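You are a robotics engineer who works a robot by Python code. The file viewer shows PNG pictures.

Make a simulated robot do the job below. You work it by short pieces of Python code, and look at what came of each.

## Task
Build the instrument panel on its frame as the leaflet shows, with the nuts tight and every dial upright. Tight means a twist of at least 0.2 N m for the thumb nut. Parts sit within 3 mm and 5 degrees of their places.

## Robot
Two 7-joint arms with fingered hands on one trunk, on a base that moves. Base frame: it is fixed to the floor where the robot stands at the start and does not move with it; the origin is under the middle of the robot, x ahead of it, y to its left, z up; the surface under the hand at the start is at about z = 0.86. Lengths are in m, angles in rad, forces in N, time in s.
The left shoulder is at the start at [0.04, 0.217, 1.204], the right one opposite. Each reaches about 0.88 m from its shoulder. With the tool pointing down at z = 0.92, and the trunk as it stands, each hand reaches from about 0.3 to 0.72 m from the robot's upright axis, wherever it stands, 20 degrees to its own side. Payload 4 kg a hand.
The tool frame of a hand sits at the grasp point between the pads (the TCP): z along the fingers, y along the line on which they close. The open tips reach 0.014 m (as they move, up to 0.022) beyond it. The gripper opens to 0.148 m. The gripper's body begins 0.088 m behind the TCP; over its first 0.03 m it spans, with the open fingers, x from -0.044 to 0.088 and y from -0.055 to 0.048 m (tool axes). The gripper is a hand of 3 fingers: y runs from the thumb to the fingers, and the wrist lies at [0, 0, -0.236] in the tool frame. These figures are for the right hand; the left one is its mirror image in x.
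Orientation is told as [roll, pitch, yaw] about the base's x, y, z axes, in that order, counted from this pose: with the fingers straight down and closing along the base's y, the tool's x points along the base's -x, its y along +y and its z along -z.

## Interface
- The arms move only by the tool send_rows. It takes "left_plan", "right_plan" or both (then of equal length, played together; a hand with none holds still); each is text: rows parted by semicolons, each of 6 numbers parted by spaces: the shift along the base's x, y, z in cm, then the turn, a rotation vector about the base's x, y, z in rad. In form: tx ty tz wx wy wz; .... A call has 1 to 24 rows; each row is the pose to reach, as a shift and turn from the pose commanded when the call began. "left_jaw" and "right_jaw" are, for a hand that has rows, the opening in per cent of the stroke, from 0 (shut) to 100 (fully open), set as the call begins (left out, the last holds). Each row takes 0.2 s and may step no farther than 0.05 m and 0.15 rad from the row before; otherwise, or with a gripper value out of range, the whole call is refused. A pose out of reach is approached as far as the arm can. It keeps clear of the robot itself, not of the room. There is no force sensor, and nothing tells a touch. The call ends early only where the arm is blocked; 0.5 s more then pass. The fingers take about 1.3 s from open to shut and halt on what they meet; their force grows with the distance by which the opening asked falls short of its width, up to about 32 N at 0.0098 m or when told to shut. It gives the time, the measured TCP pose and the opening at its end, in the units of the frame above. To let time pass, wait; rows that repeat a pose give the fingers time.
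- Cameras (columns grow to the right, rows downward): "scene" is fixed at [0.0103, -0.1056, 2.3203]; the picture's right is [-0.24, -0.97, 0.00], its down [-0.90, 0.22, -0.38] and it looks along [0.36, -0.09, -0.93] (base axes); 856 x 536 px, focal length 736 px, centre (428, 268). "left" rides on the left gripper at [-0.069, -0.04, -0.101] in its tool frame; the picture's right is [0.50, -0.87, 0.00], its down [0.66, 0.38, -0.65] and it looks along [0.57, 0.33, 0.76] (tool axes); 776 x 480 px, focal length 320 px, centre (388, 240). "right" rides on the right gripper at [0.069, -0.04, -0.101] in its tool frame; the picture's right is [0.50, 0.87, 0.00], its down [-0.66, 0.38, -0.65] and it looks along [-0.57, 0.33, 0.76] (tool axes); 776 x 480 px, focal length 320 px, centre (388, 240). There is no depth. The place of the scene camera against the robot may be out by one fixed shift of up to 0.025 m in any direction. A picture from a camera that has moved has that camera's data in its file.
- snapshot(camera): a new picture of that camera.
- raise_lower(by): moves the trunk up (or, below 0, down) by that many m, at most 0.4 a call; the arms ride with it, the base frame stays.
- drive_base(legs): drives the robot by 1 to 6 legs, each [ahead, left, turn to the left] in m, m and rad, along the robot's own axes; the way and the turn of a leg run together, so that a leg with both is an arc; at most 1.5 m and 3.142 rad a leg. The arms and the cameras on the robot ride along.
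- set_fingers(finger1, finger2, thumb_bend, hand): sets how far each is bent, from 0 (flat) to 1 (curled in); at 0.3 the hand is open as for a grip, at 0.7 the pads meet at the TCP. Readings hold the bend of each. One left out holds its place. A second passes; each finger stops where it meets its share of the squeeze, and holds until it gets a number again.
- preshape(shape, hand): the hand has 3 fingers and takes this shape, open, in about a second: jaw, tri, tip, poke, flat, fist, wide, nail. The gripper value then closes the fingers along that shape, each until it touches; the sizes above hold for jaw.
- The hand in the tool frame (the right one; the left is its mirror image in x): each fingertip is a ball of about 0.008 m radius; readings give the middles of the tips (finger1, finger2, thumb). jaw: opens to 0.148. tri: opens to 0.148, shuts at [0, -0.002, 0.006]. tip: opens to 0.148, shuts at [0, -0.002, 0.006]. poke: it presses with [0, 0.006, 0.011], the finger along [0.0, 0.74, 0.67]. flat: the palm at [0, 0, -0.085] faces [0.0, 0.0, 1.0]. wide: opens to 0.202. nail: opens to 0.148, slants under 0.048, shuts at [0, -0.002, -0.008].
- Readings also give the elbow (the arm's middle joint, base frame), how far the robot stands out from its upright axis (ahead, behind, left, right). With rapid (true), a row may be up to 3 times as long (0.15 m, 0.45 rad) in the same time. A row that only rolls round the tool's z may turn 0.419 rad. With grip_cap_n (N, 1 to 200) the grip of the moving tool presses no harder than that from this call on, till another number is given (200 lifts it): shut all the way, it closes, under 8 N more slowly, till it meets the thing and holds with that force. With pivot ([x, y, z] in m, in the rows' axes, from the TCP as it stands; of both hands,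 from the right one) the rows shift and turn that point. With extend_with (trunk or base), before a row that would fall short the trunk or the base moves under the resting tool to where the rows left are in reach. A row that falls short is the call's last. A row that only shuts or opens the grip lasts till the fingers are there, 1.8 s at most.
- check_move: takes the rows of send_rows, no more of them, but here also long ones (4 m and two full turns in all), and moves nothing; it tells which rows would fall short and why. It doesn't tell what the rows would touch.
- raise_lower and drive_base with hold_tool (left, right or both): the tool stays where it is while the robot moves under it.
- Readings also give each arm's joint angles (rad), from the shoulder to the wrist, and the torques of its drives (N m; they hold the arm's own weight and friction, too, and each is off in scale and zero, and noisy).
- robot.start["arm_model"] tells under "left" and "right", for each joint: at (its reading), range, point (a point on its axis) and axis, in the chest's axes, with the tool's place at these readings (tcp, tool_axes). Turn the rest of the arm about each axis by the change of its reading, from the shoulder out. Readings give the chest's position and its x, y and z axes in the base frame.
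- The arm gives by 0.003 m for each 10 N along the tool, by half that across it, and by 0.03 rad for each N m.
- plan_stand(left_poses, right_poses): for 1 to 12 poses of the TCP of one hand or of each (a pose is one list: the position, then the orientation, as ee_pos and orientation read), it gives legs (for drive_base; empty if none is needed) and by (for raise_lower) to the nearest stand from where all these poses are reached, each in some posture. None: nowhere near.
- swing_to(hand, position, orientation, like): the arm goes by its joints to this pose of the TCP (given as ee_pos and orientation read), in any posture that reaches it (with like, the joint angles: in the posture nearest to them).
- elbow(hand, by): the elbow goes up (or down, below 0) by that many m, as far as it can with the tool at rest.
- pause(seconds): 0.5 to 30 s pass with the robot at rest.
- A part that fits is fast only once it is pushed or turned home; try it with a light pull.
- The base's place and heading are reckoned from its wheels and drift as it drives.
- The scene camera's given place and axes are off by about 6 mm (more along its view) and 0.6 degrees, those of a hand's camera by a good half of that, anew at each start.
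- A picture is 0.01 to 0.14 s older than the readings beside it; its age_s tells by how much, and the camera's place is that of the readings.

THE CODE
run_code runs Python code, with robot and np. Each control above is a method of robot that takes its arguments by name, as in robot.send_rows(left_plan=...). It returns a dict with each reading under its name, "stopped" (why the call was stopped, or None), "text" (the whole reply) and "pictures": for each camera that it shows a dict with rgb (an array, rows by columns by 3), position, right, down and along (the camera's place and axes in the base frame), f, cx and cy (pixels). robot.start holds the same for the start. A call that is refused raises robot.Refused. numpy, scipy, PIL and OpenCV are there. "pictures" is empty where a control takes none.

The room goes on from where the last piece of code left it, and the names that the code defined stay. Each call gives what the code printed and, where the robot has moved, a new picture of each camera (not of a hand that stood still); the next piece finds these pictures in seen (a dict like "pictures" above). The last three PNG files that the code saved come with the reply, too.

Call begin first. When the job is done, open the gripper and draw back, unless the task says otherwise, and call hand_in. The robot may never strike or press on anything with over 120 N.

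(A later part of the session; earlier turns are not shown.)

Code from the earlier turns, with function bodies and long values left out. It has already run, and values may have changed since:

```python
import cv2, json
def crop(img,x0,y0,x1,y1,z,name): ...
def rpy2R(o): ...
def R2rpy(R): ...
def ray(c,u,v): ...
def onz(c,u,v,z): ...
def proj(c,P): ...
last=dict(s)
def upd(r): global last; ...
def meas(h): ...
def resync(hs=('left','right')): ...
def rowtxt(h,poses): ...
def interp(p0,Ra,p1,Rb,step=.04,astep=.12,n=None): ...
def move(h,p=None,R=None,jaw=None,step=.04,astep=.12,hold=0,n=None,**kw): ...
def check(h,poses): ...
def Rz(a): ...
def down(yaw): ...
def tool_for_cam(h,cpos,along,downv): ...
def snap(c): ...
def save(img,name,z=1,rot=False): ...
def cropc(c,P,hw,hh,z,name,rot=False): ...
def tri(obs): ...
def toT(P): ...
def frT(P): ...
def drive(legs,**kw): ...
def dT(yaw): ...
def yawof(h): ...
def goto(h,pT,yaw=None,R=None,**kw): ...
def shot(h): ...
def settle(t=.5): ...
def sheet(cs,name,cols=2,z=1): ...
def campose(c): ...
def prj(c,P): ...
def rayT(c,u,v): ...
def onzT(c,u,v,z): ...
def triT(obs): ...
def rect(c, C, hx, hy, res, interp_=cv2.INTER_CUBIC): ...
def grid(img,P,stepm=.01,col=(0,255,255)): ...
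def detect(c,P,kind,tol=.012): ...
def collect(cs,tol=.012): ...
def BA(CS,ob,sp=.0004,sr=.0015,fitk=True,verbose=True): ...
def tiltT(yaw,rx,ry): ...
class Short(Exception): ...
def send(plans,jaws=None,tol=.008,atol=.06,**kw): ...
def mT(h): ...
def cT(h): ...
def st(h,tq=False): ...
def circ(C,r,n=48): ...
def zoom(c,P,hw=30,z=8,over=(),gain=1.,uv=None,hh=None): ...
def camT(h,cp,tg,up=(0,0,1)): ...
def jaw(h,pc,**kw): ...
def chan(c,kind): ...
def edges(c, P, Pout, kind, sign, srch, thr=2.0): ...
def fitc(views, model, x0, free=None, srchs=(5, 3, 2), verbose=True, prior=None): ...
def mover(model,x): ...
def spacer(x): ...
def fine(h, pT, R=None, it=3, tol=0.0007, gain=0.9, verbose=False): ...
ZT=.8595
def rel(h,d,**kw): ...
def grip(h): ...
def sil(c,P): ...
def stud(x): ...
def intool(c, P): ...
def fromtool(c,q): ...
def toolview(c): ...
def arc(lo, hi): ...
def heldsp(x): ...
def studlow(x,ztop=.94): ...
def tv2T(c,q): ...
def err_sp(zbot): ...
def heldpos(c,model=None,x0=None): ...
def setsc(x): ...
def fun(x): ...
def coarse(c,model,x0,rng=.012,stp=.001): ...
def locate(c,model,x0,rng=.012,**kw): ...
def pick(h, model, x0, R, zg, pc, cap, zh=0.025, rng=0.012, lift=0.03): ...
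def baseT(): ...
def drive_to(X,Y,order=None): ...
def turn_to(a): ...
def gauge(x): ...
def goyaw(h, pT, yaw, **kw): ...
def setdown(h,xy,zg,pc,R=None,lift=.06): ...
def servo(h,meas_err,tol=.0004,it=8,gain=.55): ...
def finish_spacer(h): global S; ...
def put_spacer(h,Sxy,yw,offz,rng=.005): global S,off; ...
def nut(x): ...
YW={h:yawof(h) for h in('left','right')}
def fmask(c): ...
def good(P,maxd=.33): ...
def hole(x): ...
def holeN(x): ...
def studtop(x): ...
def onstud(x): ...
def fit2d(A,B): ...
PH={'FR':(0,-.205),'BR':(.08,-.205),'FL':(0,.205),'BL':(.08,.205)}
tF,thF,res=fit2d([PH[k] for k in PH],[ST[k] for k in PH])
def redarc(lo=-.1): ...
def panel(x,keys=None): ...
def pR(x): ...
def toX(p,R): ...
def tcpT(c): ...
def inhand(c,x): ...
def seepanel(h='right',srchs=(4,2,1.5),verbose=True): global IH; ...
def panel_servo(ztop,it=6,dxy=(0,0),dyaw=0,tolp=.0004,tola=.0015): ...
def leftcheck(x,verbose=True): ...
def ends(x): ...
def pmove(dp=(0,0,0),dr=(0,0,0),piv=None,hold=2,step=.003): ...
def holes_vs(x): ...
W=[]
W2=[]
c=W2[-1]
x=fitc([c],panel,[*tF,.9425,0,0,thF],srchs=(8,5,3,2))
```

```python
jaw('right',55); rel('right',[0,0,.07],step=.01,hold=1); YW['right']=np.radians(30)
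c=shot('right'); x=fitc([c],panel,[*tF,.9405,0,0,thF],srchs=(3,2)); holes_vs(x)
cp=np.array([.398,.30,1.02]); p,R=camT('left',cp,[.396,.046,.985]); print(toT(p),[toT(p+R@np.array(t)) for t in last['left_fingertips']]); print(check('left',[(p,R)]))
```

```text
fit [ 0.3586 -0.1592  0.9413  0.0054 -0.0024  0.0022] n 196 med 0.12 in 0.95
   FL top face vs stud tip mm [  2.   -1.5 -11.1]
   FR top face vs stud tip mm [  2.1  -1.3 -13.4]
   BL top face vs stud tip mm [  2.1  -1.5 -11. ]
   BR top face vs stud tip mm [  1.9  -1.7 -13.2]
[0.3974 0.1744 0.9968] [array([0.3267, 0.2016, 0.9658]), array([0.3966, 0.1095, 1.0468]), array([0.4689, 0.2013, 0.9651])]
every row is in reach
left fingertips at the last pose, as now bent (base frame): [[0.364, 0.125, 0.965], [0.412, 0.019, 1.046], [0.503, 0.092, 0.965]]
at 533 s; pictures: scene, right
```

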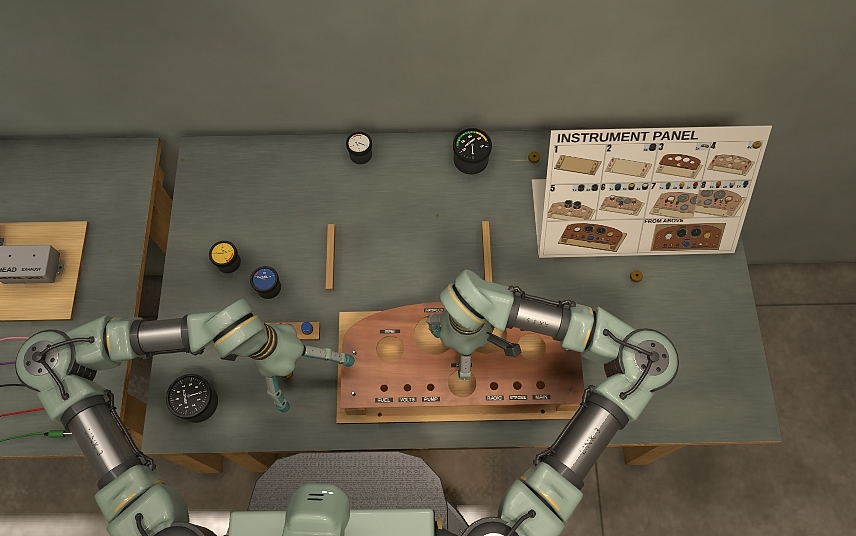

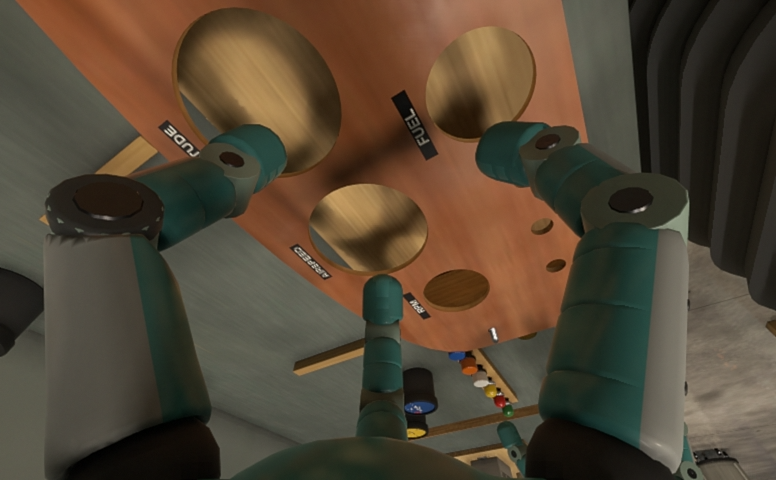

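```python
move('left',p,R,step=.02,hold=1); cl=shot('left')
save(np.rot90(zoom(cl,[.396,.046,.935],100,7,hh=40,gain=1.5),2),'a.png')
goto('left',[.42,.30,1.10],1.9)
goto('right',[.42,-.45,1.05],.9)
cp=np.array([.398,-.61,1.0]); p,R=camT('right',cp,[.396,-.364,.98]); print(toT(p),[toT(p+R@np.array(t)) for t in last['right_fingertips']]); t=check('right',[(p,R)]); print(t)
if 'every row' in t:
    move('right',p,R,step=.02,hold=1); c=shot('right'); save(np.rot90(zoom(c,[.396,-.364,.935],100,7,hh=40,gain=1.5),2),'b.png')
```

```text
[ 0.3975 -0.4835  0.9836] [array([ 0.3554, -0.4971,  0.9629]), array([ 0.397 , -0.4445,  1.0134]), array([ 0.4389, -0.4963,  0.9625])]
every row is in reach
right fingertips at the last pose, as now bent (base frame): [[0.234, -0.564, 0.962], [0.287, -0.522, 1.013], [0.316, -0.582, 0.962]]
at 542 s; pictures: scene, right, left, a.png, b.png
```

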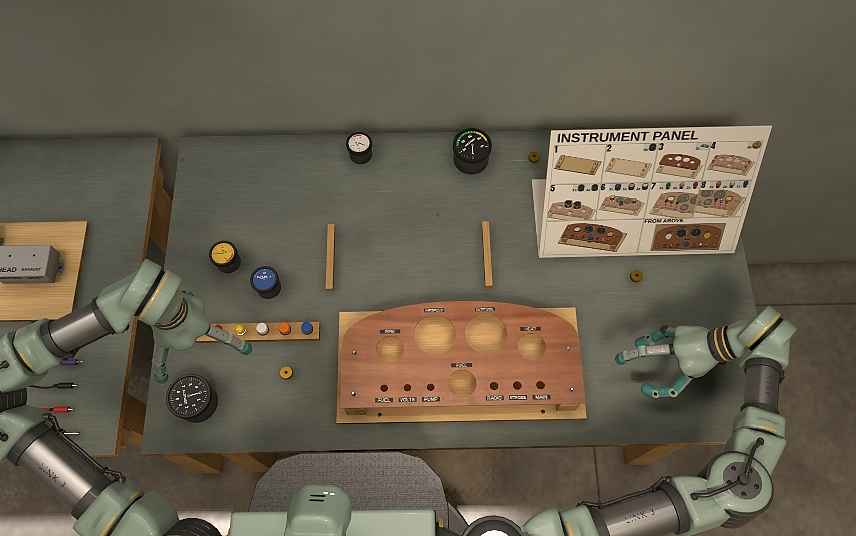

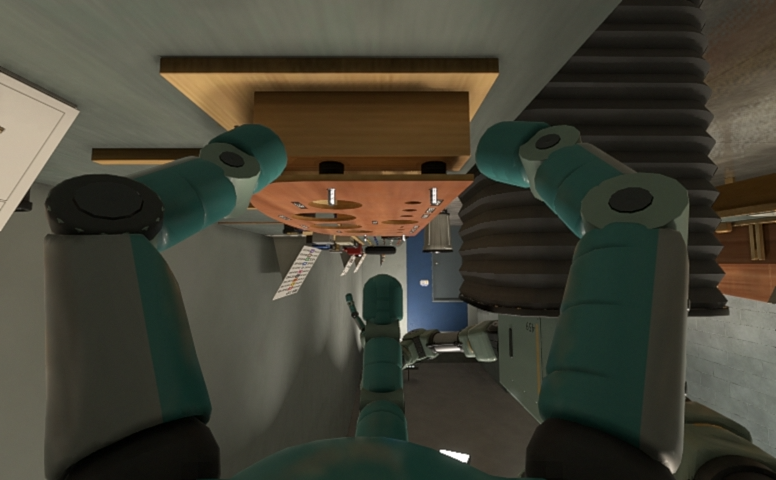

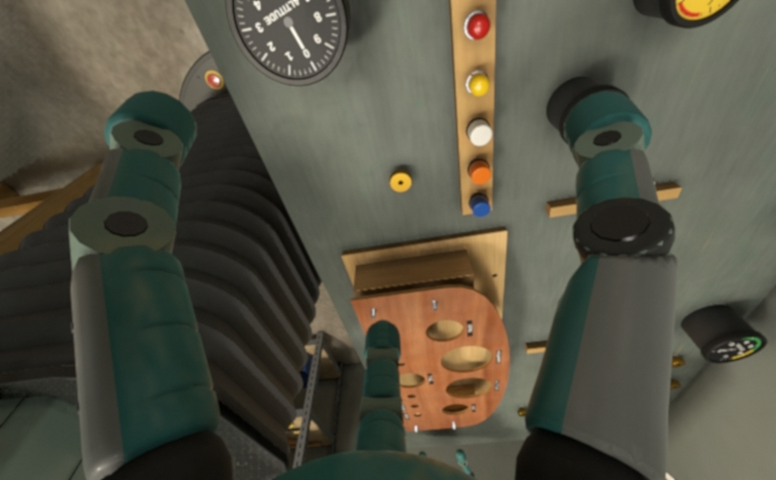

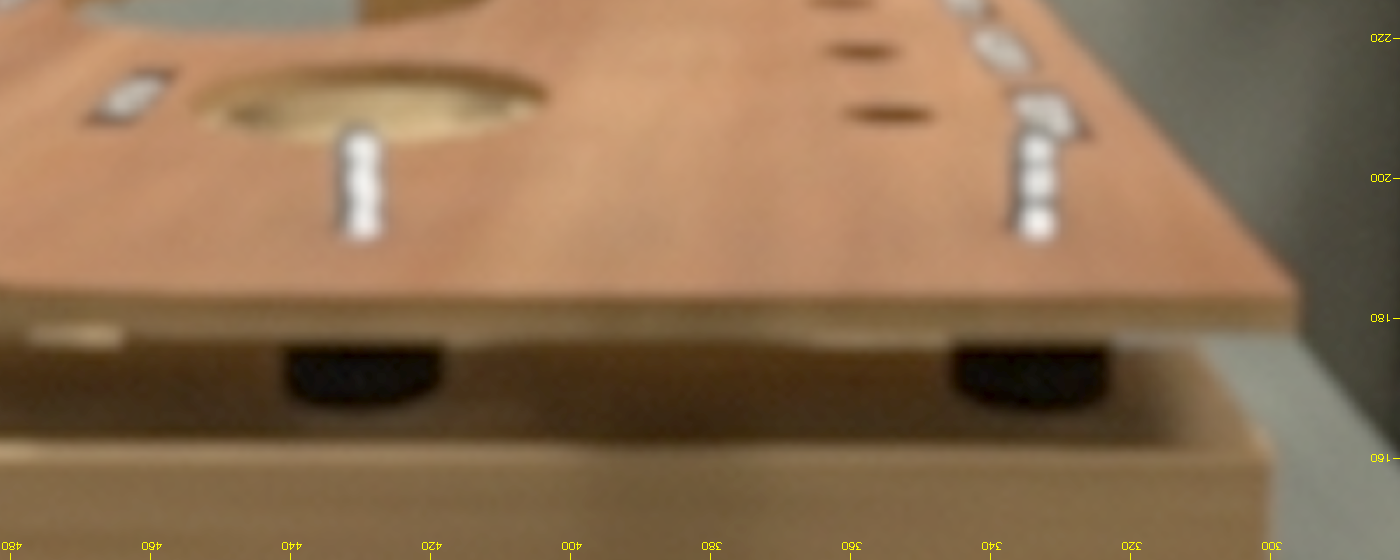

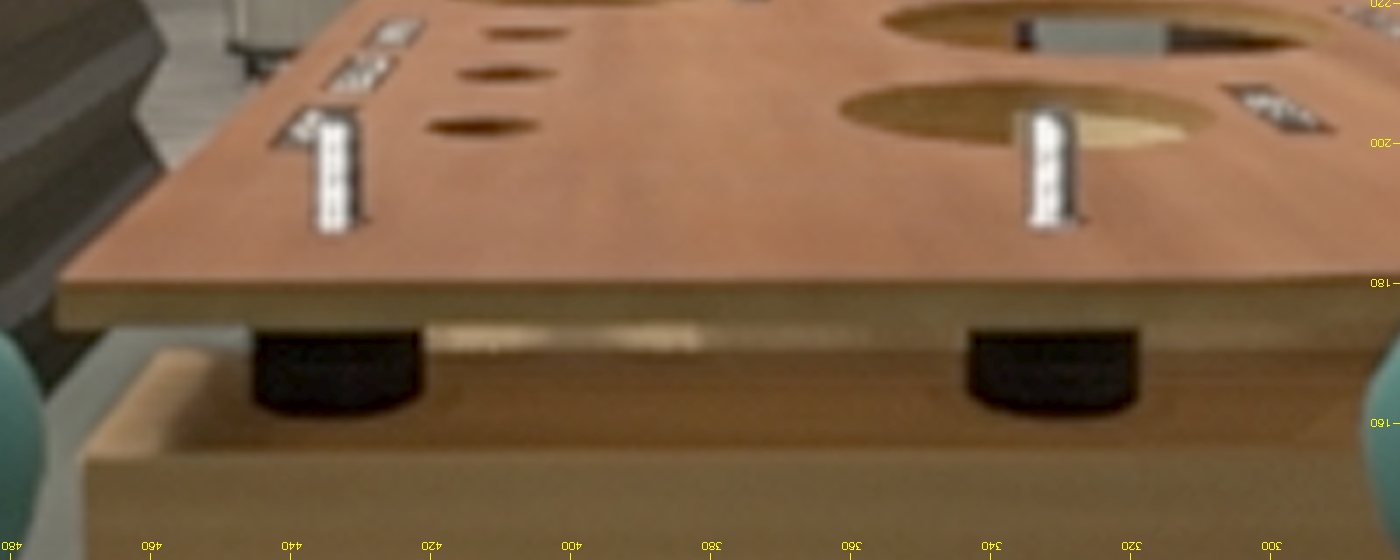

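```python
goto('right',[.42,-.42,1.06],.9); YW['right']=.9
goto('left',[.40,.50,1.14],1.6); YW['left']=1.6
drive_to(.015,.20); YW={h:yawof(h) for h in('left','right')}
V=[]
for pT,yw in [([.418,.19,.98],.9),([.418,.19,.95],-.3),([.418,.19,.95],2.2),([.418,.19,.95],.5)]:
    if not V: goyaw('right',[.418,.15,1.05],yw,jaw=40)
    goyaw('right',pT,yw,hold=2); V.append(shot('right'))
st('right')
xs_=[coarse(c,nut,[.418,.19,ZT,.011,.012,.003],.015) for c in V]; print(np.array(xs_)[:,:2])
xn=fitc(V,nut,np.mean(xs_,0),srchs=(4,3,2,2))
sheet([zoom(c,xn[:3]+[0,0,.005],35,6,mover(nut,xn),gain=1.3) for c in V],'a.png',4)
```

```text
base [0.0561, 0.1939, -0.233] T [0.011  0.2016] -0.3499166265481811
right T [0.4185 0.1892 0.9484] yaw 0.498 err mm [ 0.5 -0.8 -1.6] mrad [ 4.  0. -2.] w 0.0583 q [1.4, 0.284, -1.445, 1.95, -2.412, 2.096, 2.002]
[[0.42  0.193]
 [0.42  0.191]
 [0.414 0.193]
 [0.419 0.194]]
fit [0.4174 0.1915 0.8749 0.0015 0.0121 0.0031] n 411 med 0.30 in 0.62
at 563 s; pictures: scene, right, left, a.png
```

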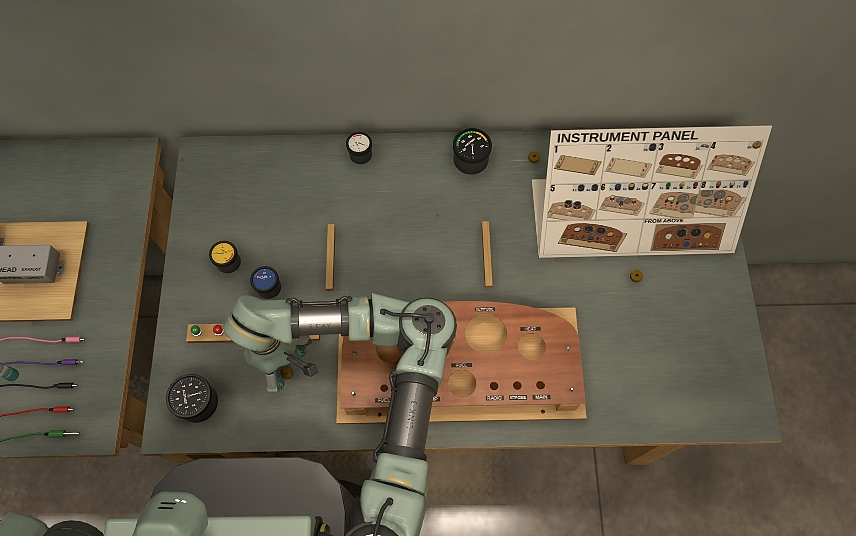

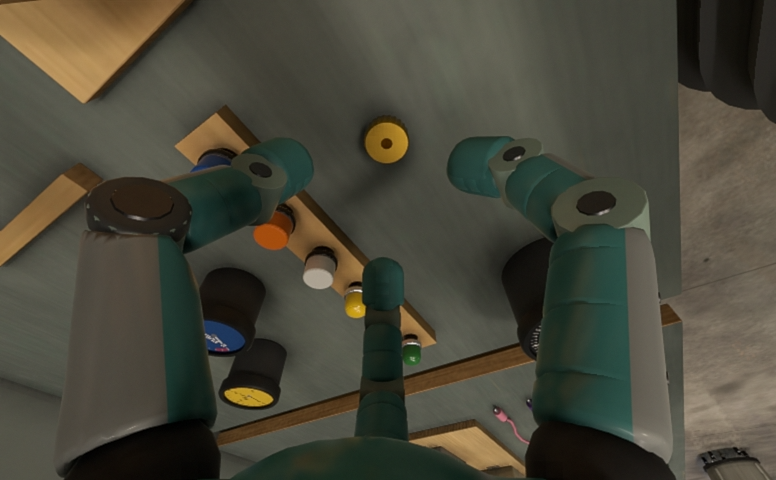

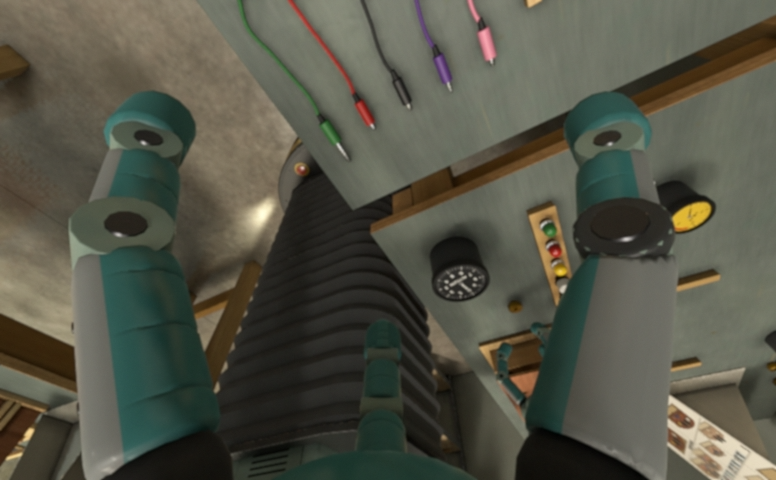

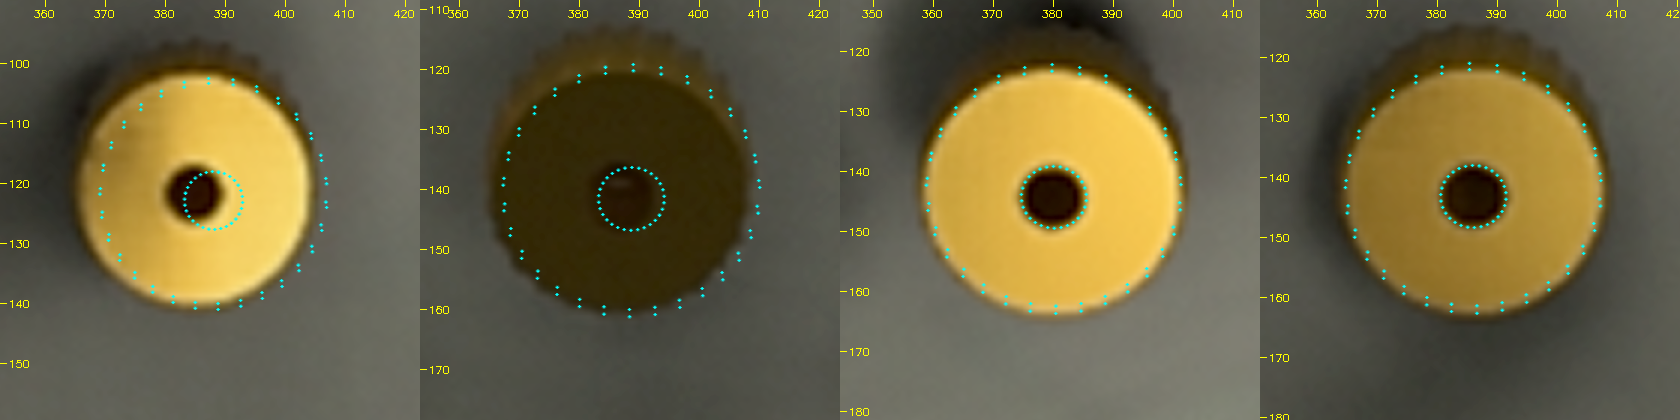

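```python
_chan=chan
def chan(c,kind):
    if kind=='yel':
        f=cv2.GaussianBlur(c['rgb'].astype(np.float32),(0,0),.5); return (f[...,0]-f[...,2])/(f[...,0]+f[...,2]+12)*150
    return _chan(c,kind)
def nut(x): # x,y,ztop,hhead,r,rh
    return [([x[0],x[1],x[2]],x[4],'yel',-1,arc(-1.1,-.05)),([x[0],x[1],x[2]-x[3]],x[4],'yel',-1,arc(.15,1.1)),([x[0],x[1],x[2]],x[5],'g',1,'all')]
xn=fitc(V[1:],nut,[.4175,.1915,.876,.011,.0125,.003],srchs=(4,3,2,2))
goto('right',[.418,.19,1.0],.5)
cp=np.array([.42,.44,.975]); p,R=camT('left',cp,[.418,.19,.96]); print(toT(p),[toT(p+R@np.array(t)) for t in last['left_fingertips']]); t=check('left',[(p,R)]); print(t)
sheet([zoom(c,xn[:3],35,6,mover(nut,xn),gain=1.3) for c in V],'a.png',4)
```

```text
fit [0.4174 0.1916 0.8764 0.002  0.0129 0.0028] n 329 med 0.17 in 0.78
[0.4193 0.313  0.9616] [array([0.3486, 0.3378, 0.9286]), array([0.4186, 0.2522, 1.0164]), array([0.4904, 0.3373, 0.9289])]
every row is in reach
left fingertips at the last pose, as now bent (base frame): [[0.416, 0.25, 0.928], [0.465, 0.15, 1.016], [0.554, 0.217, 0.928]]
at 564 s; pictures: scene, right, a.png
```

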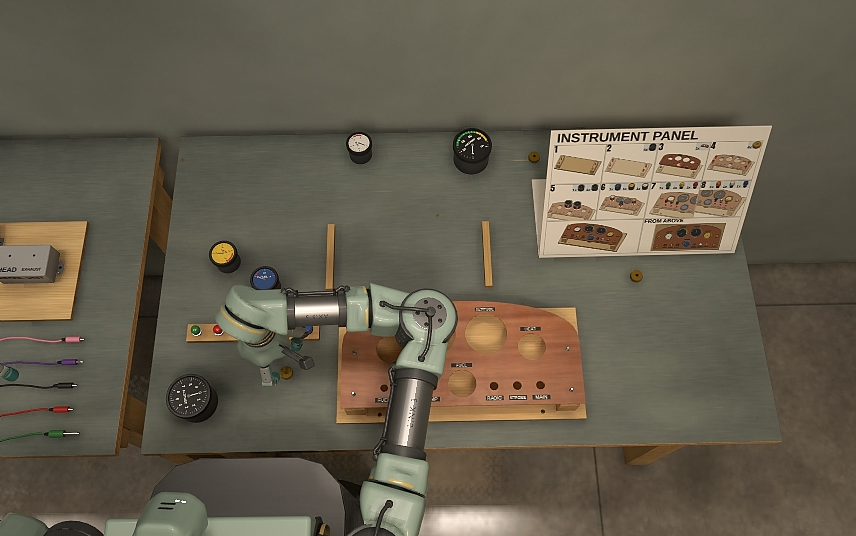

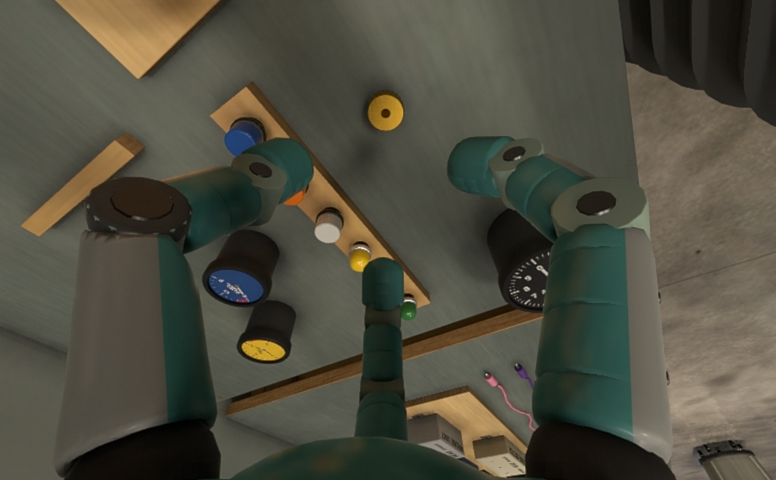

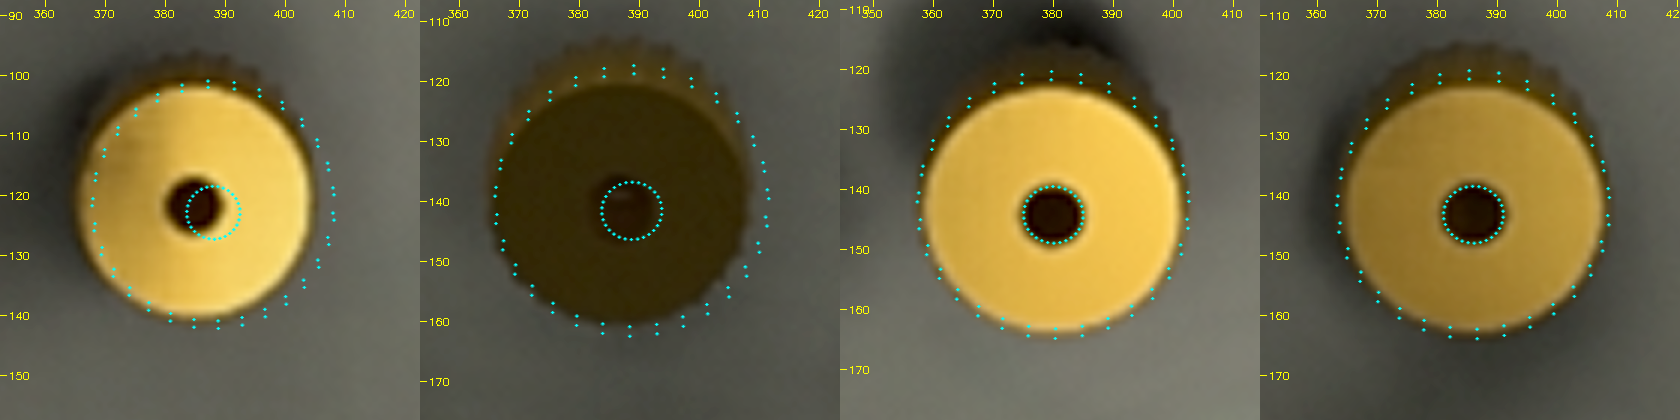

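```python
def nut(x): # x,y,ztop
    return [([x[0],x[1],x[2]],.0122,'rgb',0,arc(-1.1,-.05)),([x[0],x[1],x[2]-.0098],.0127,'yel',-1,arc(.4,1.1)),([x[0],x[1],x[2]],.0029,'g',1,'all')]
ZN=.8763
yw=np.radians(-30); goyaw('right',[.418,.191,.95],yw,jaw=30,hold=1)
x,c0,c1,c2=pick('right',nut,[.4174,.1916,ZN],dT(yw),ZN-.005+.0055,29,15,rng=.005)
print(toT(c0['tcp'][0]))
def heldnut(x): return [([x[0],x[1],x[2]],.0122,'rgb',0,arc(-1.1,0.1)),([x[0],x[1],x[2]],.0029,'g',1,'all')]
for cc in(c0,c1,c2): fitc([toolview(cc)],heldnut,[0.0,0,-.0005],free=[0,1])
```

```text
fit [0.4165 0.1912 0.8763] n 112 med 0.55 in 0.60
fit [0.4182 0.1899 0.8763] n 112 med 0.51 in 0.62
fine [ 0.3235 -0.0894 -1.9   ]
right w 0.0215 bend [0.65, 0.65, 0.64] tips [[0.0164, 0.0087, 0.0066], [-0.0145, 0.0093, 0.0047], [0.0, -0.0184, 0.0055]]
right w 0.0214 bend [0.65, 0.65, 0.64] tips [[0.0164, 0.0087, 0.0066], [-0.0145, 0.0093, 0.0047], [0.0, -0.0184, 0.0055]]
[0.4185 0.1898 0.8749]
fit [-0.0006  0.0008 -0.0005] n 95 med 0.58 in 0.68
fit [ 0.0009  0.0008 -0.0005] n 95 med 0.66 in 0.53
fit [ 0.0008  0.0007 -0.0005] n 95 med 0.85 in 0.41
at 574 s; pictures: scene, right, pick.png
```

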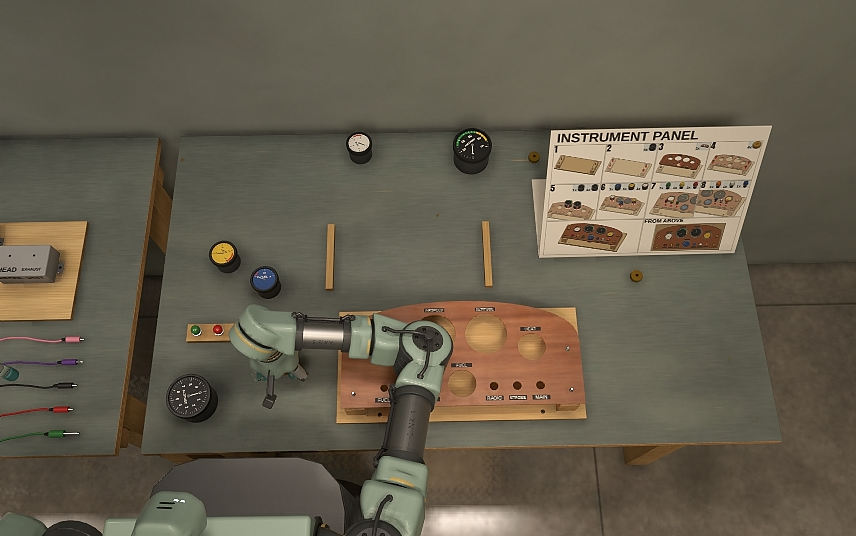

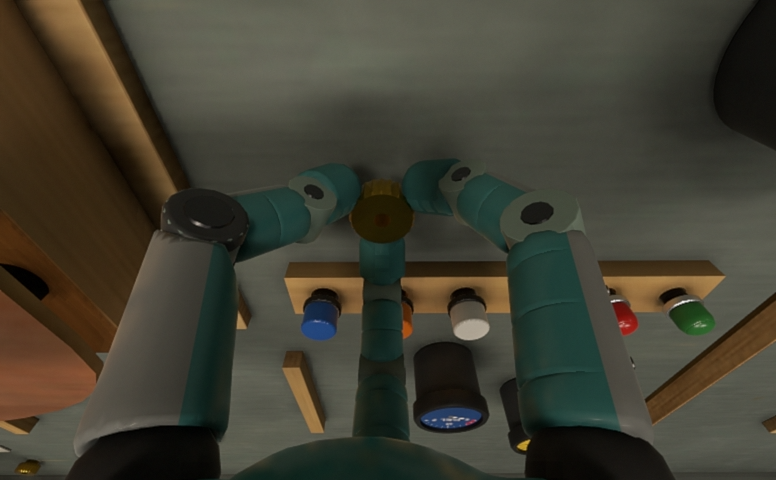

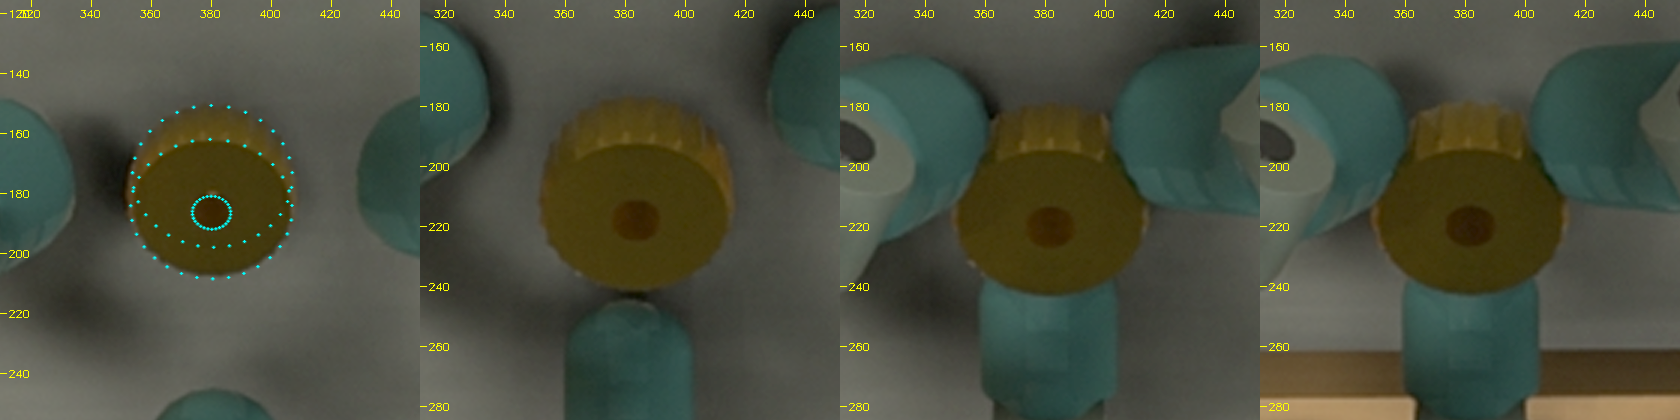

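```python
rel('right',[0,0,.09]); goto('right',[.357,.048,.992],yw,hold=2); st('right')
jaw('left',50)
cp=np.array([.43,.285,1.02]); p,R=camT('left',cp,[.357,.048,.995]); print(toT(p),[toT(p+R@np.array(t)) for t in last['left_fingertips']]); t=check('left',[(p,R)]); print(t)
move('left',p+[0,0,.06],R,step=.03); move('left',p,R,step=.02,hold=2); settle(); cl=shot('left'); c=shot('right')
sheet([zoom(cl,[.357,.048,.97],50,8,gain=1.4),zoom(c,None,50,8,uv=(382,195),gain=1.4)],'a.png')
```

```text
right T [0.3583 0.0414 0.993 ] yaw -0.525 err mm [ 1.3 -6.6  1. ] mrad [-2. -2. -2.] w 0.0214 q [1.292, 0.667, -1.14, 2.37, -2.496, 2.45, 2.801]
[0.3931 0.1641 1.0014] [array([0.3597, 0.1868, 0.9831]), array([0.383 , 0.1286, 1.0279]), array([0.434 , 0.1641, 0.9816])]
every row is in reach
left fingertips at the last pose, as now bent (base frame): [[0.392, 0.1, 0.982], [0.402, 0.039, 1.027], [0.46, 0.062, 0.981]]
at 586 s; pictures: scene, right, left, a.png
```

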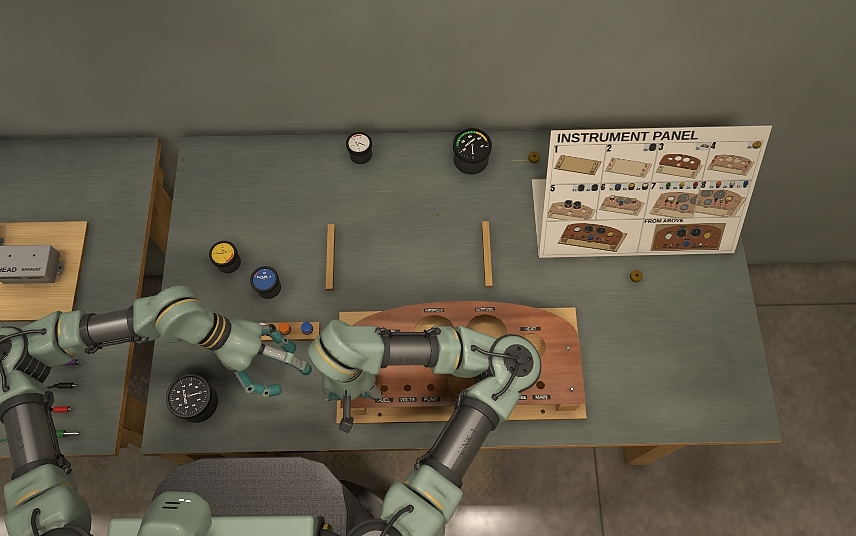

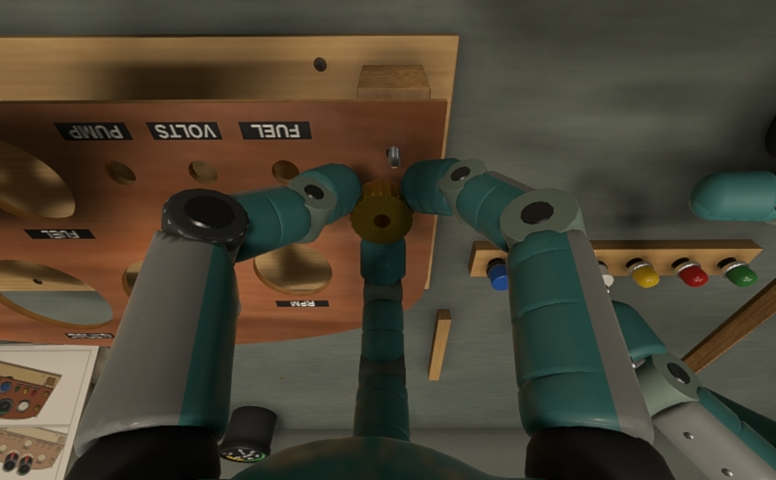

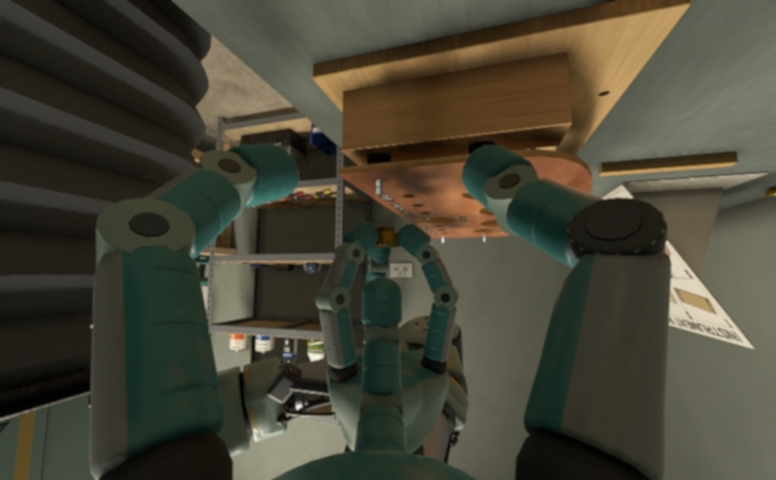

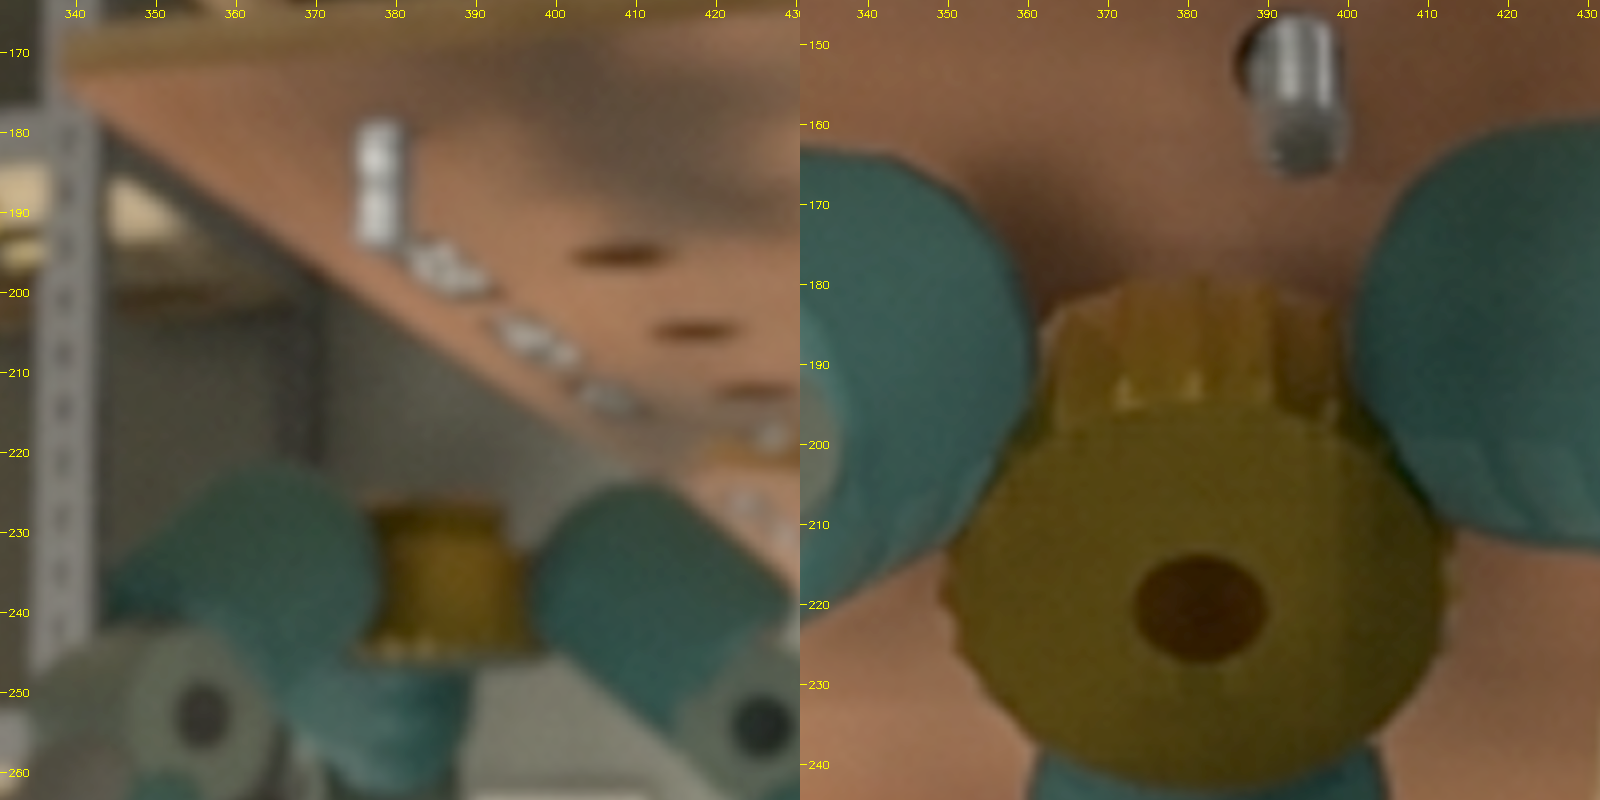

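```python
goto('left',[.42,.45,1.12],1.7); YW['left']=1.7
rel('right',[.05,0,.02])
drive_to(-.06,.17); YW={h:yawof(h) for h in('left','right')}
goyaw('right',[.357,.048,.995],np.radians(-30),hold=2); st('right')
ZPT=.9407
def studtop(x): # x,y,ztop,zlow
    m=[([x[0],x[1],x[2]-.0007],.00285,'rgb',0,'far')]
    for z in np.linspace(x[3]+.004,x[2]-.002,8): m.append(([x[0],x[1],z],.00285,'rgb',0,sil))
    return m
def findpanel(c,x0,rng=.012):
    x0=np.array(x0,float); best=None
    def m(y): return [(a,b,'lin',1,arc(.1,1.1)) for a,b,*_ in panel([y[0],y[1],*x0[2:]]) if 0<prj(c,a)[0]<776 and 0<prj(c,a)[1]<480 and np.linalg.norm(campose(c)[0]-a)<.3]
    y=coarse(c,m,x0[:2],rng,.0015); x0[:2]=y
    return fitc([c],panel,x0,free=[0,1,2,5],srchs=(4,2,1.5))
c=shot('right'); XP=findpanel(c,[*tF,ZPT,0,0,thF])
S0_=(XP[:3]+pR(XP)@[*PH['FL'],0]); xs=locate(c,studtop,[S0_[0],S0_[1],XP[2]+.0126,XP[2]],.002); print(S0_)
save(zoom(c,None,388,2,mover(panel,XP),uv=(388,240),hh=240),'a.png'); save(zoom(c,None,60,7,mover(studtop,xs)[:1],uv=(382,190),gain=1.4),'b.png')
```

```text
base [-0.0202, 0.1778, -0.225] T [-0.0597  0.1687] 0.10844960955647787
right T [0.3562 0.0486 0.9961] yaw -0.521 err mm [-0.8  0.6  1.1] mrad [-2. -2.  2.] w 0.0213 q [1.363, 0.548, -1.206, 2.091, -2.517, 2.398, 2.684]
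fit [ 0.3574 -0.1577  0.9434  0.      0.      0.0048] n 186 med 0.25 in 0.85
fit [0.3551 0.0479 0.956  0.9434] n 60 med 0.82 in 0.48
[0.3564 0.0473 0.9434]
at 593 s; pictures: scene, right, left, a.png, b.png
```

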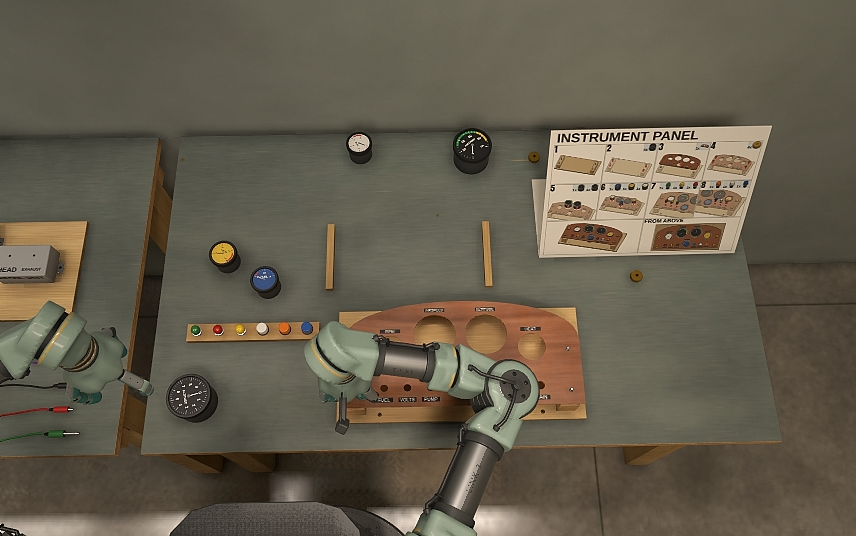

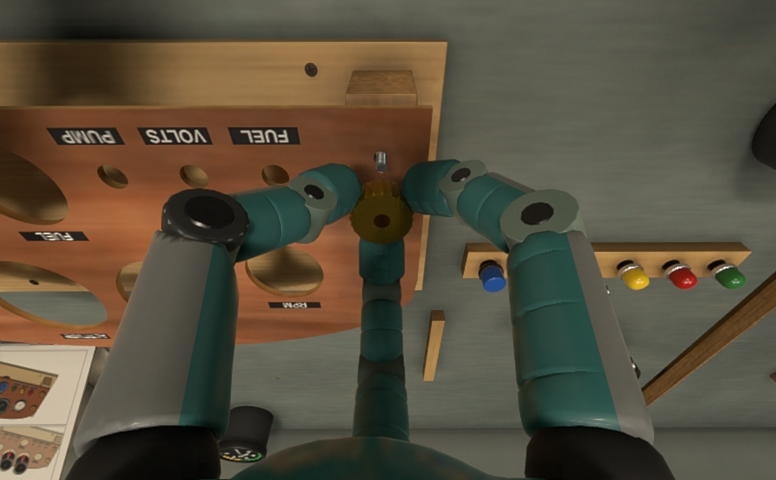

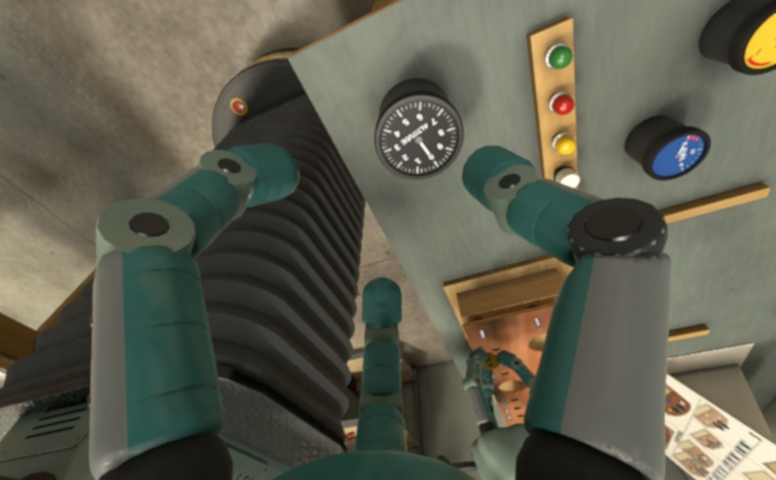

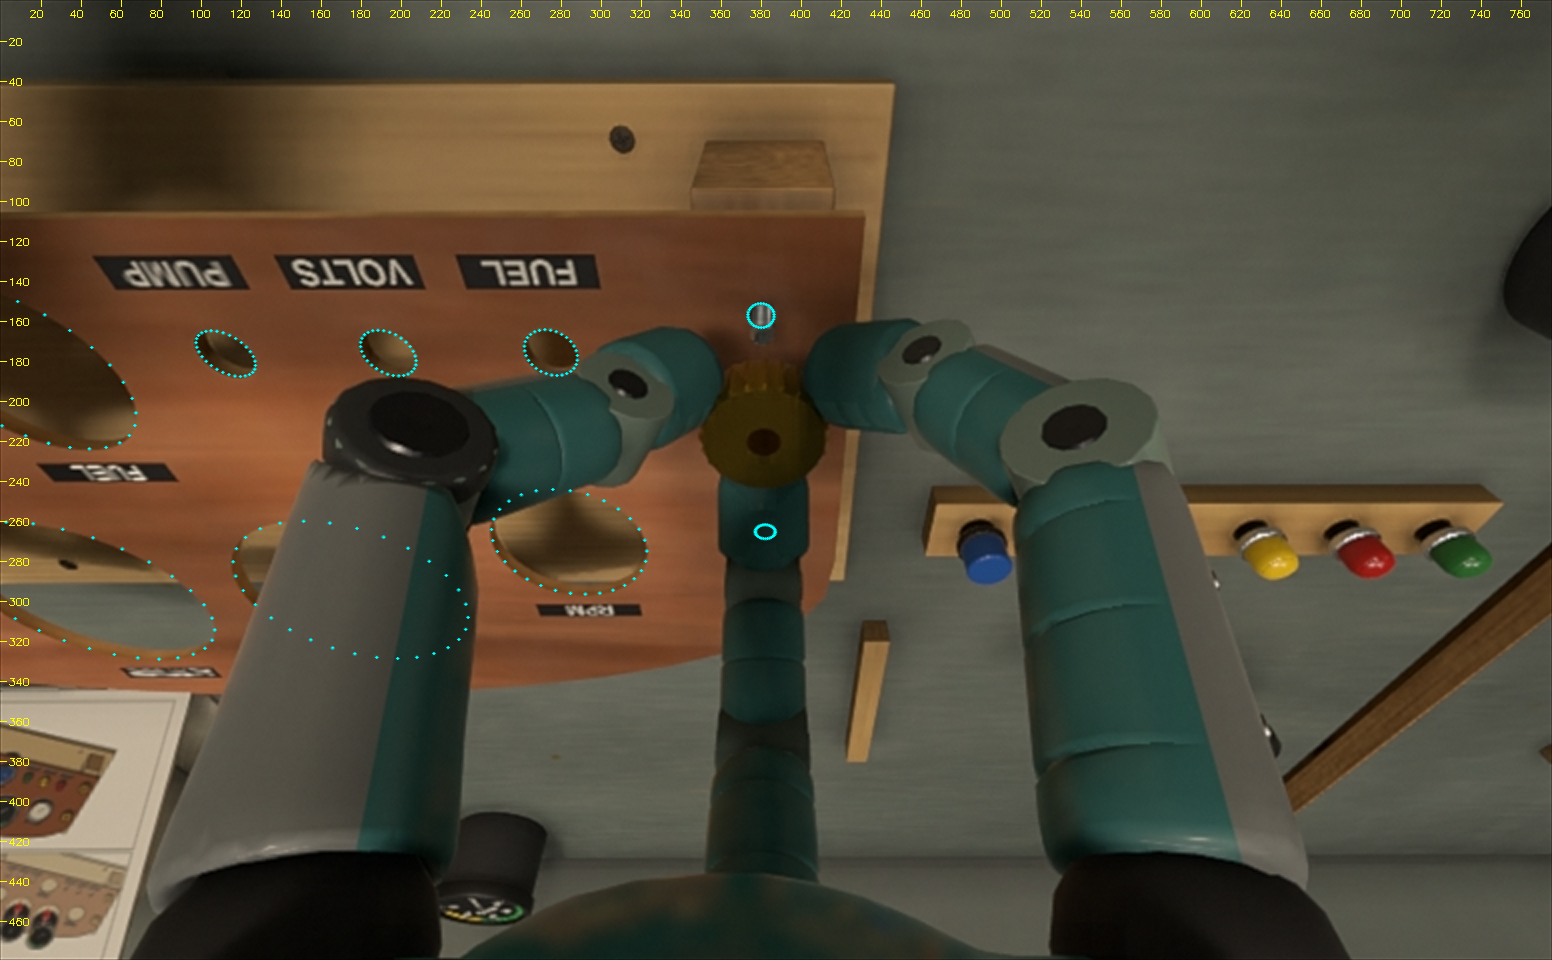

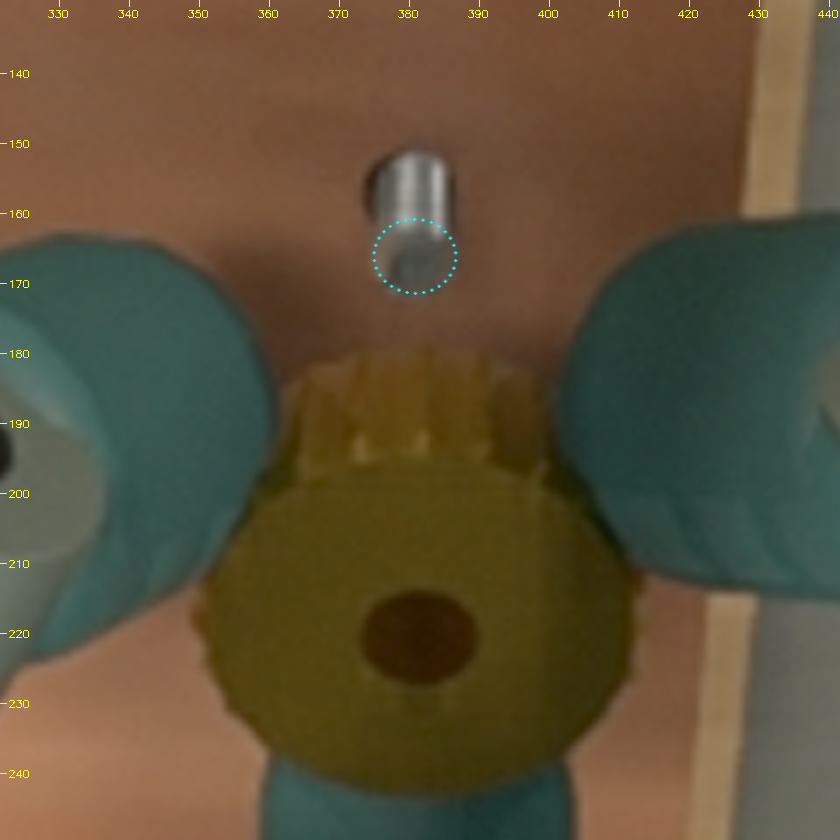

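```python
def trackpanel(c,x0=None,srchs=(4,2,1.5),keys=None):
    global XP
    x0=XP if x0 is None else x0
    x=fitc([c],lambda x:panel(x,keys),x0,srchs=srchs,verbose=False,prior=lambda x:[x[3]/.003*.3,x[4]/.003*.3])
    trackpanel.info=fitc.info; return x
def P2T(x,q): return x[:3]+pR(x)@np.asarray(q,float)
def T2P(x,P): return pR(x).T@(np.asarray(P,float)-x[:3])
def heldnut(x): return [([x[0],x[1],x[2]],.0125,'rgb',0,arc(-1.1,-0.1)),([x[0],x[1],x[2]],.0031,'rgb',0,'all')]
def studP(x): 
    return [([x[0],x[1],x[2]+.0119],.00285,'rg',1,arc(-1.1,-.05)),([x[0],x[1],x[2]],.0029,'rg',1,arc(.5,1.1))]+[([x[0],x[1],x[2]+z],.0029,'rg',1,sil) for z in(.004,.006,.008,.010)]
x=trackpanel(c); print(x,trackpanel.info); S0_=P2T(x,[*PH['FL'],0]); print(S0_)
xs=fitc([c],studP,S0_,free=[0,1],srchs=(2,1.5)); print(T2P(x,xs))
for z in(-.001,0,.001): fitc([toolview(c)],heldnut,[0.0,0,z],free=[0,1])
xh=fitc([toolview(c)],heldnut,[0.0,0,0])
sheet([zoom(c,xs,25,12,mover(studP,xs)[:2],gain=1.4),zoom(toolview(c),xh,50,6,mover(heldnut,xh),gain=1.4)],'a.png')
```

```text
[ 0.3576 -0.1579  0.9433 -0.0029 -0.0015  0.0044] (189, 0.19113966582922293, 0.8624338624338624)
[0.3567 0.0471 0.9428]
fit [0.356  0.0477 0.9427] n 70 med 0.28 in 1.00
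[-0.0007  0.2056  0.    ]
fit [ 0.0013  0.0008 -0.001 ] n 91 med 0.32 in 0.68
fit [0.0006 0.0005 0.    ] n 91 med 0.40 in 0.69
fit [-0.0001  0.0001  0.001 ] n 91 med 0.57 in 0.64
fit [ 0.0012  0.0008 -0.0009] n 91 med 0.32 in 0.68
at 593 s; pictures: a.png
```

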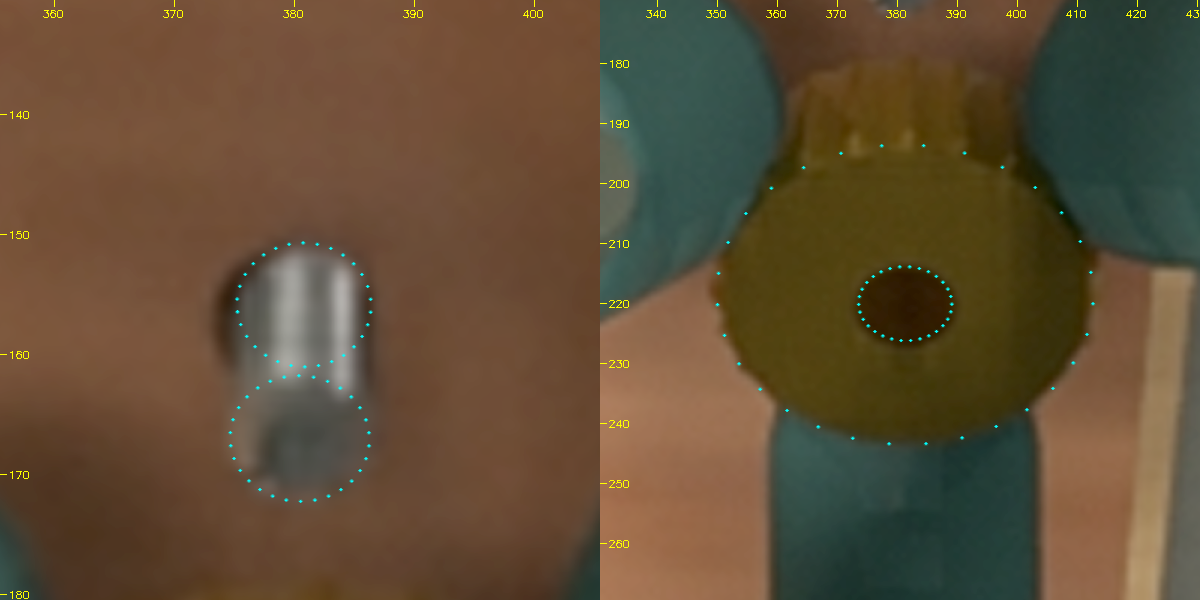

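```python
SP={'FL':np.array([-.0006,.2055])}
NH=.015; STK=.0126
noff=np.array([.0008,.0006,-.0003])
def err_nut(key,gap):
    def f(c):
        global XP
        x=trackpanel(c); XP=x.copy()
        tip=P2T(x,[*SP[key],STK]); B=tv2T(c,noff-[0,0,NH]); f.x=x
        return tip+[0,0,gap]-B
    return f
XP=x
goyaw('right',[.356,.0477,.985],4.85,hold=2); st('right')
c=shot('right'); noff=fitc([toolview(c)],heldnut,noff,free=[0,1]); 
f=err_nut('FL',.0025); c,e=servo('right',f); print(XP,trackpanel.info); st('right',1)
save(zoom(c,None,388,2,mover(panel,XP),uv=(388,240),hh=240),'a.png')
```

```text
right T [0.3532 0.0479 0.9843] yaw -1.433 err mm [-2.8  0.2 -0.7] mrad [ 0. -1.  0.] w 0.0211 q [1.88, 0.555, -1.915, 2.1, -1.881, 1.534, -2.251]
fit [ 0.0008  0.0006 -0.0003] n 91 med 0.35 in 0.69
  err mm [  1.27   0.35 -13.18] z 0.9843
  err mm [-0.5  -0.37 -3.29] z 0.9749
  err mm [0.38 0.02 0.02] z 0.9722
[ 0.356  -0.1587  0.9419 -0.0005 -0.0001  0.0043] (267, 0.14100892089188685, 0.9438202247191011)
right T [0.3535 0.0474 0.9722] yaw -1.434 err mm [-2.9 -0.3  0.4] mrad [-0.  1. -1.] w 0.0214 q [1.854, 0.552, -1.927, 2.096, -1.906, 1.517, -2.236] tq [12.72, -0.67, 6.46, 0.12, 0.04, -0.24, 0.1]
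at 604 s; pictures: scene, right, a.png
```

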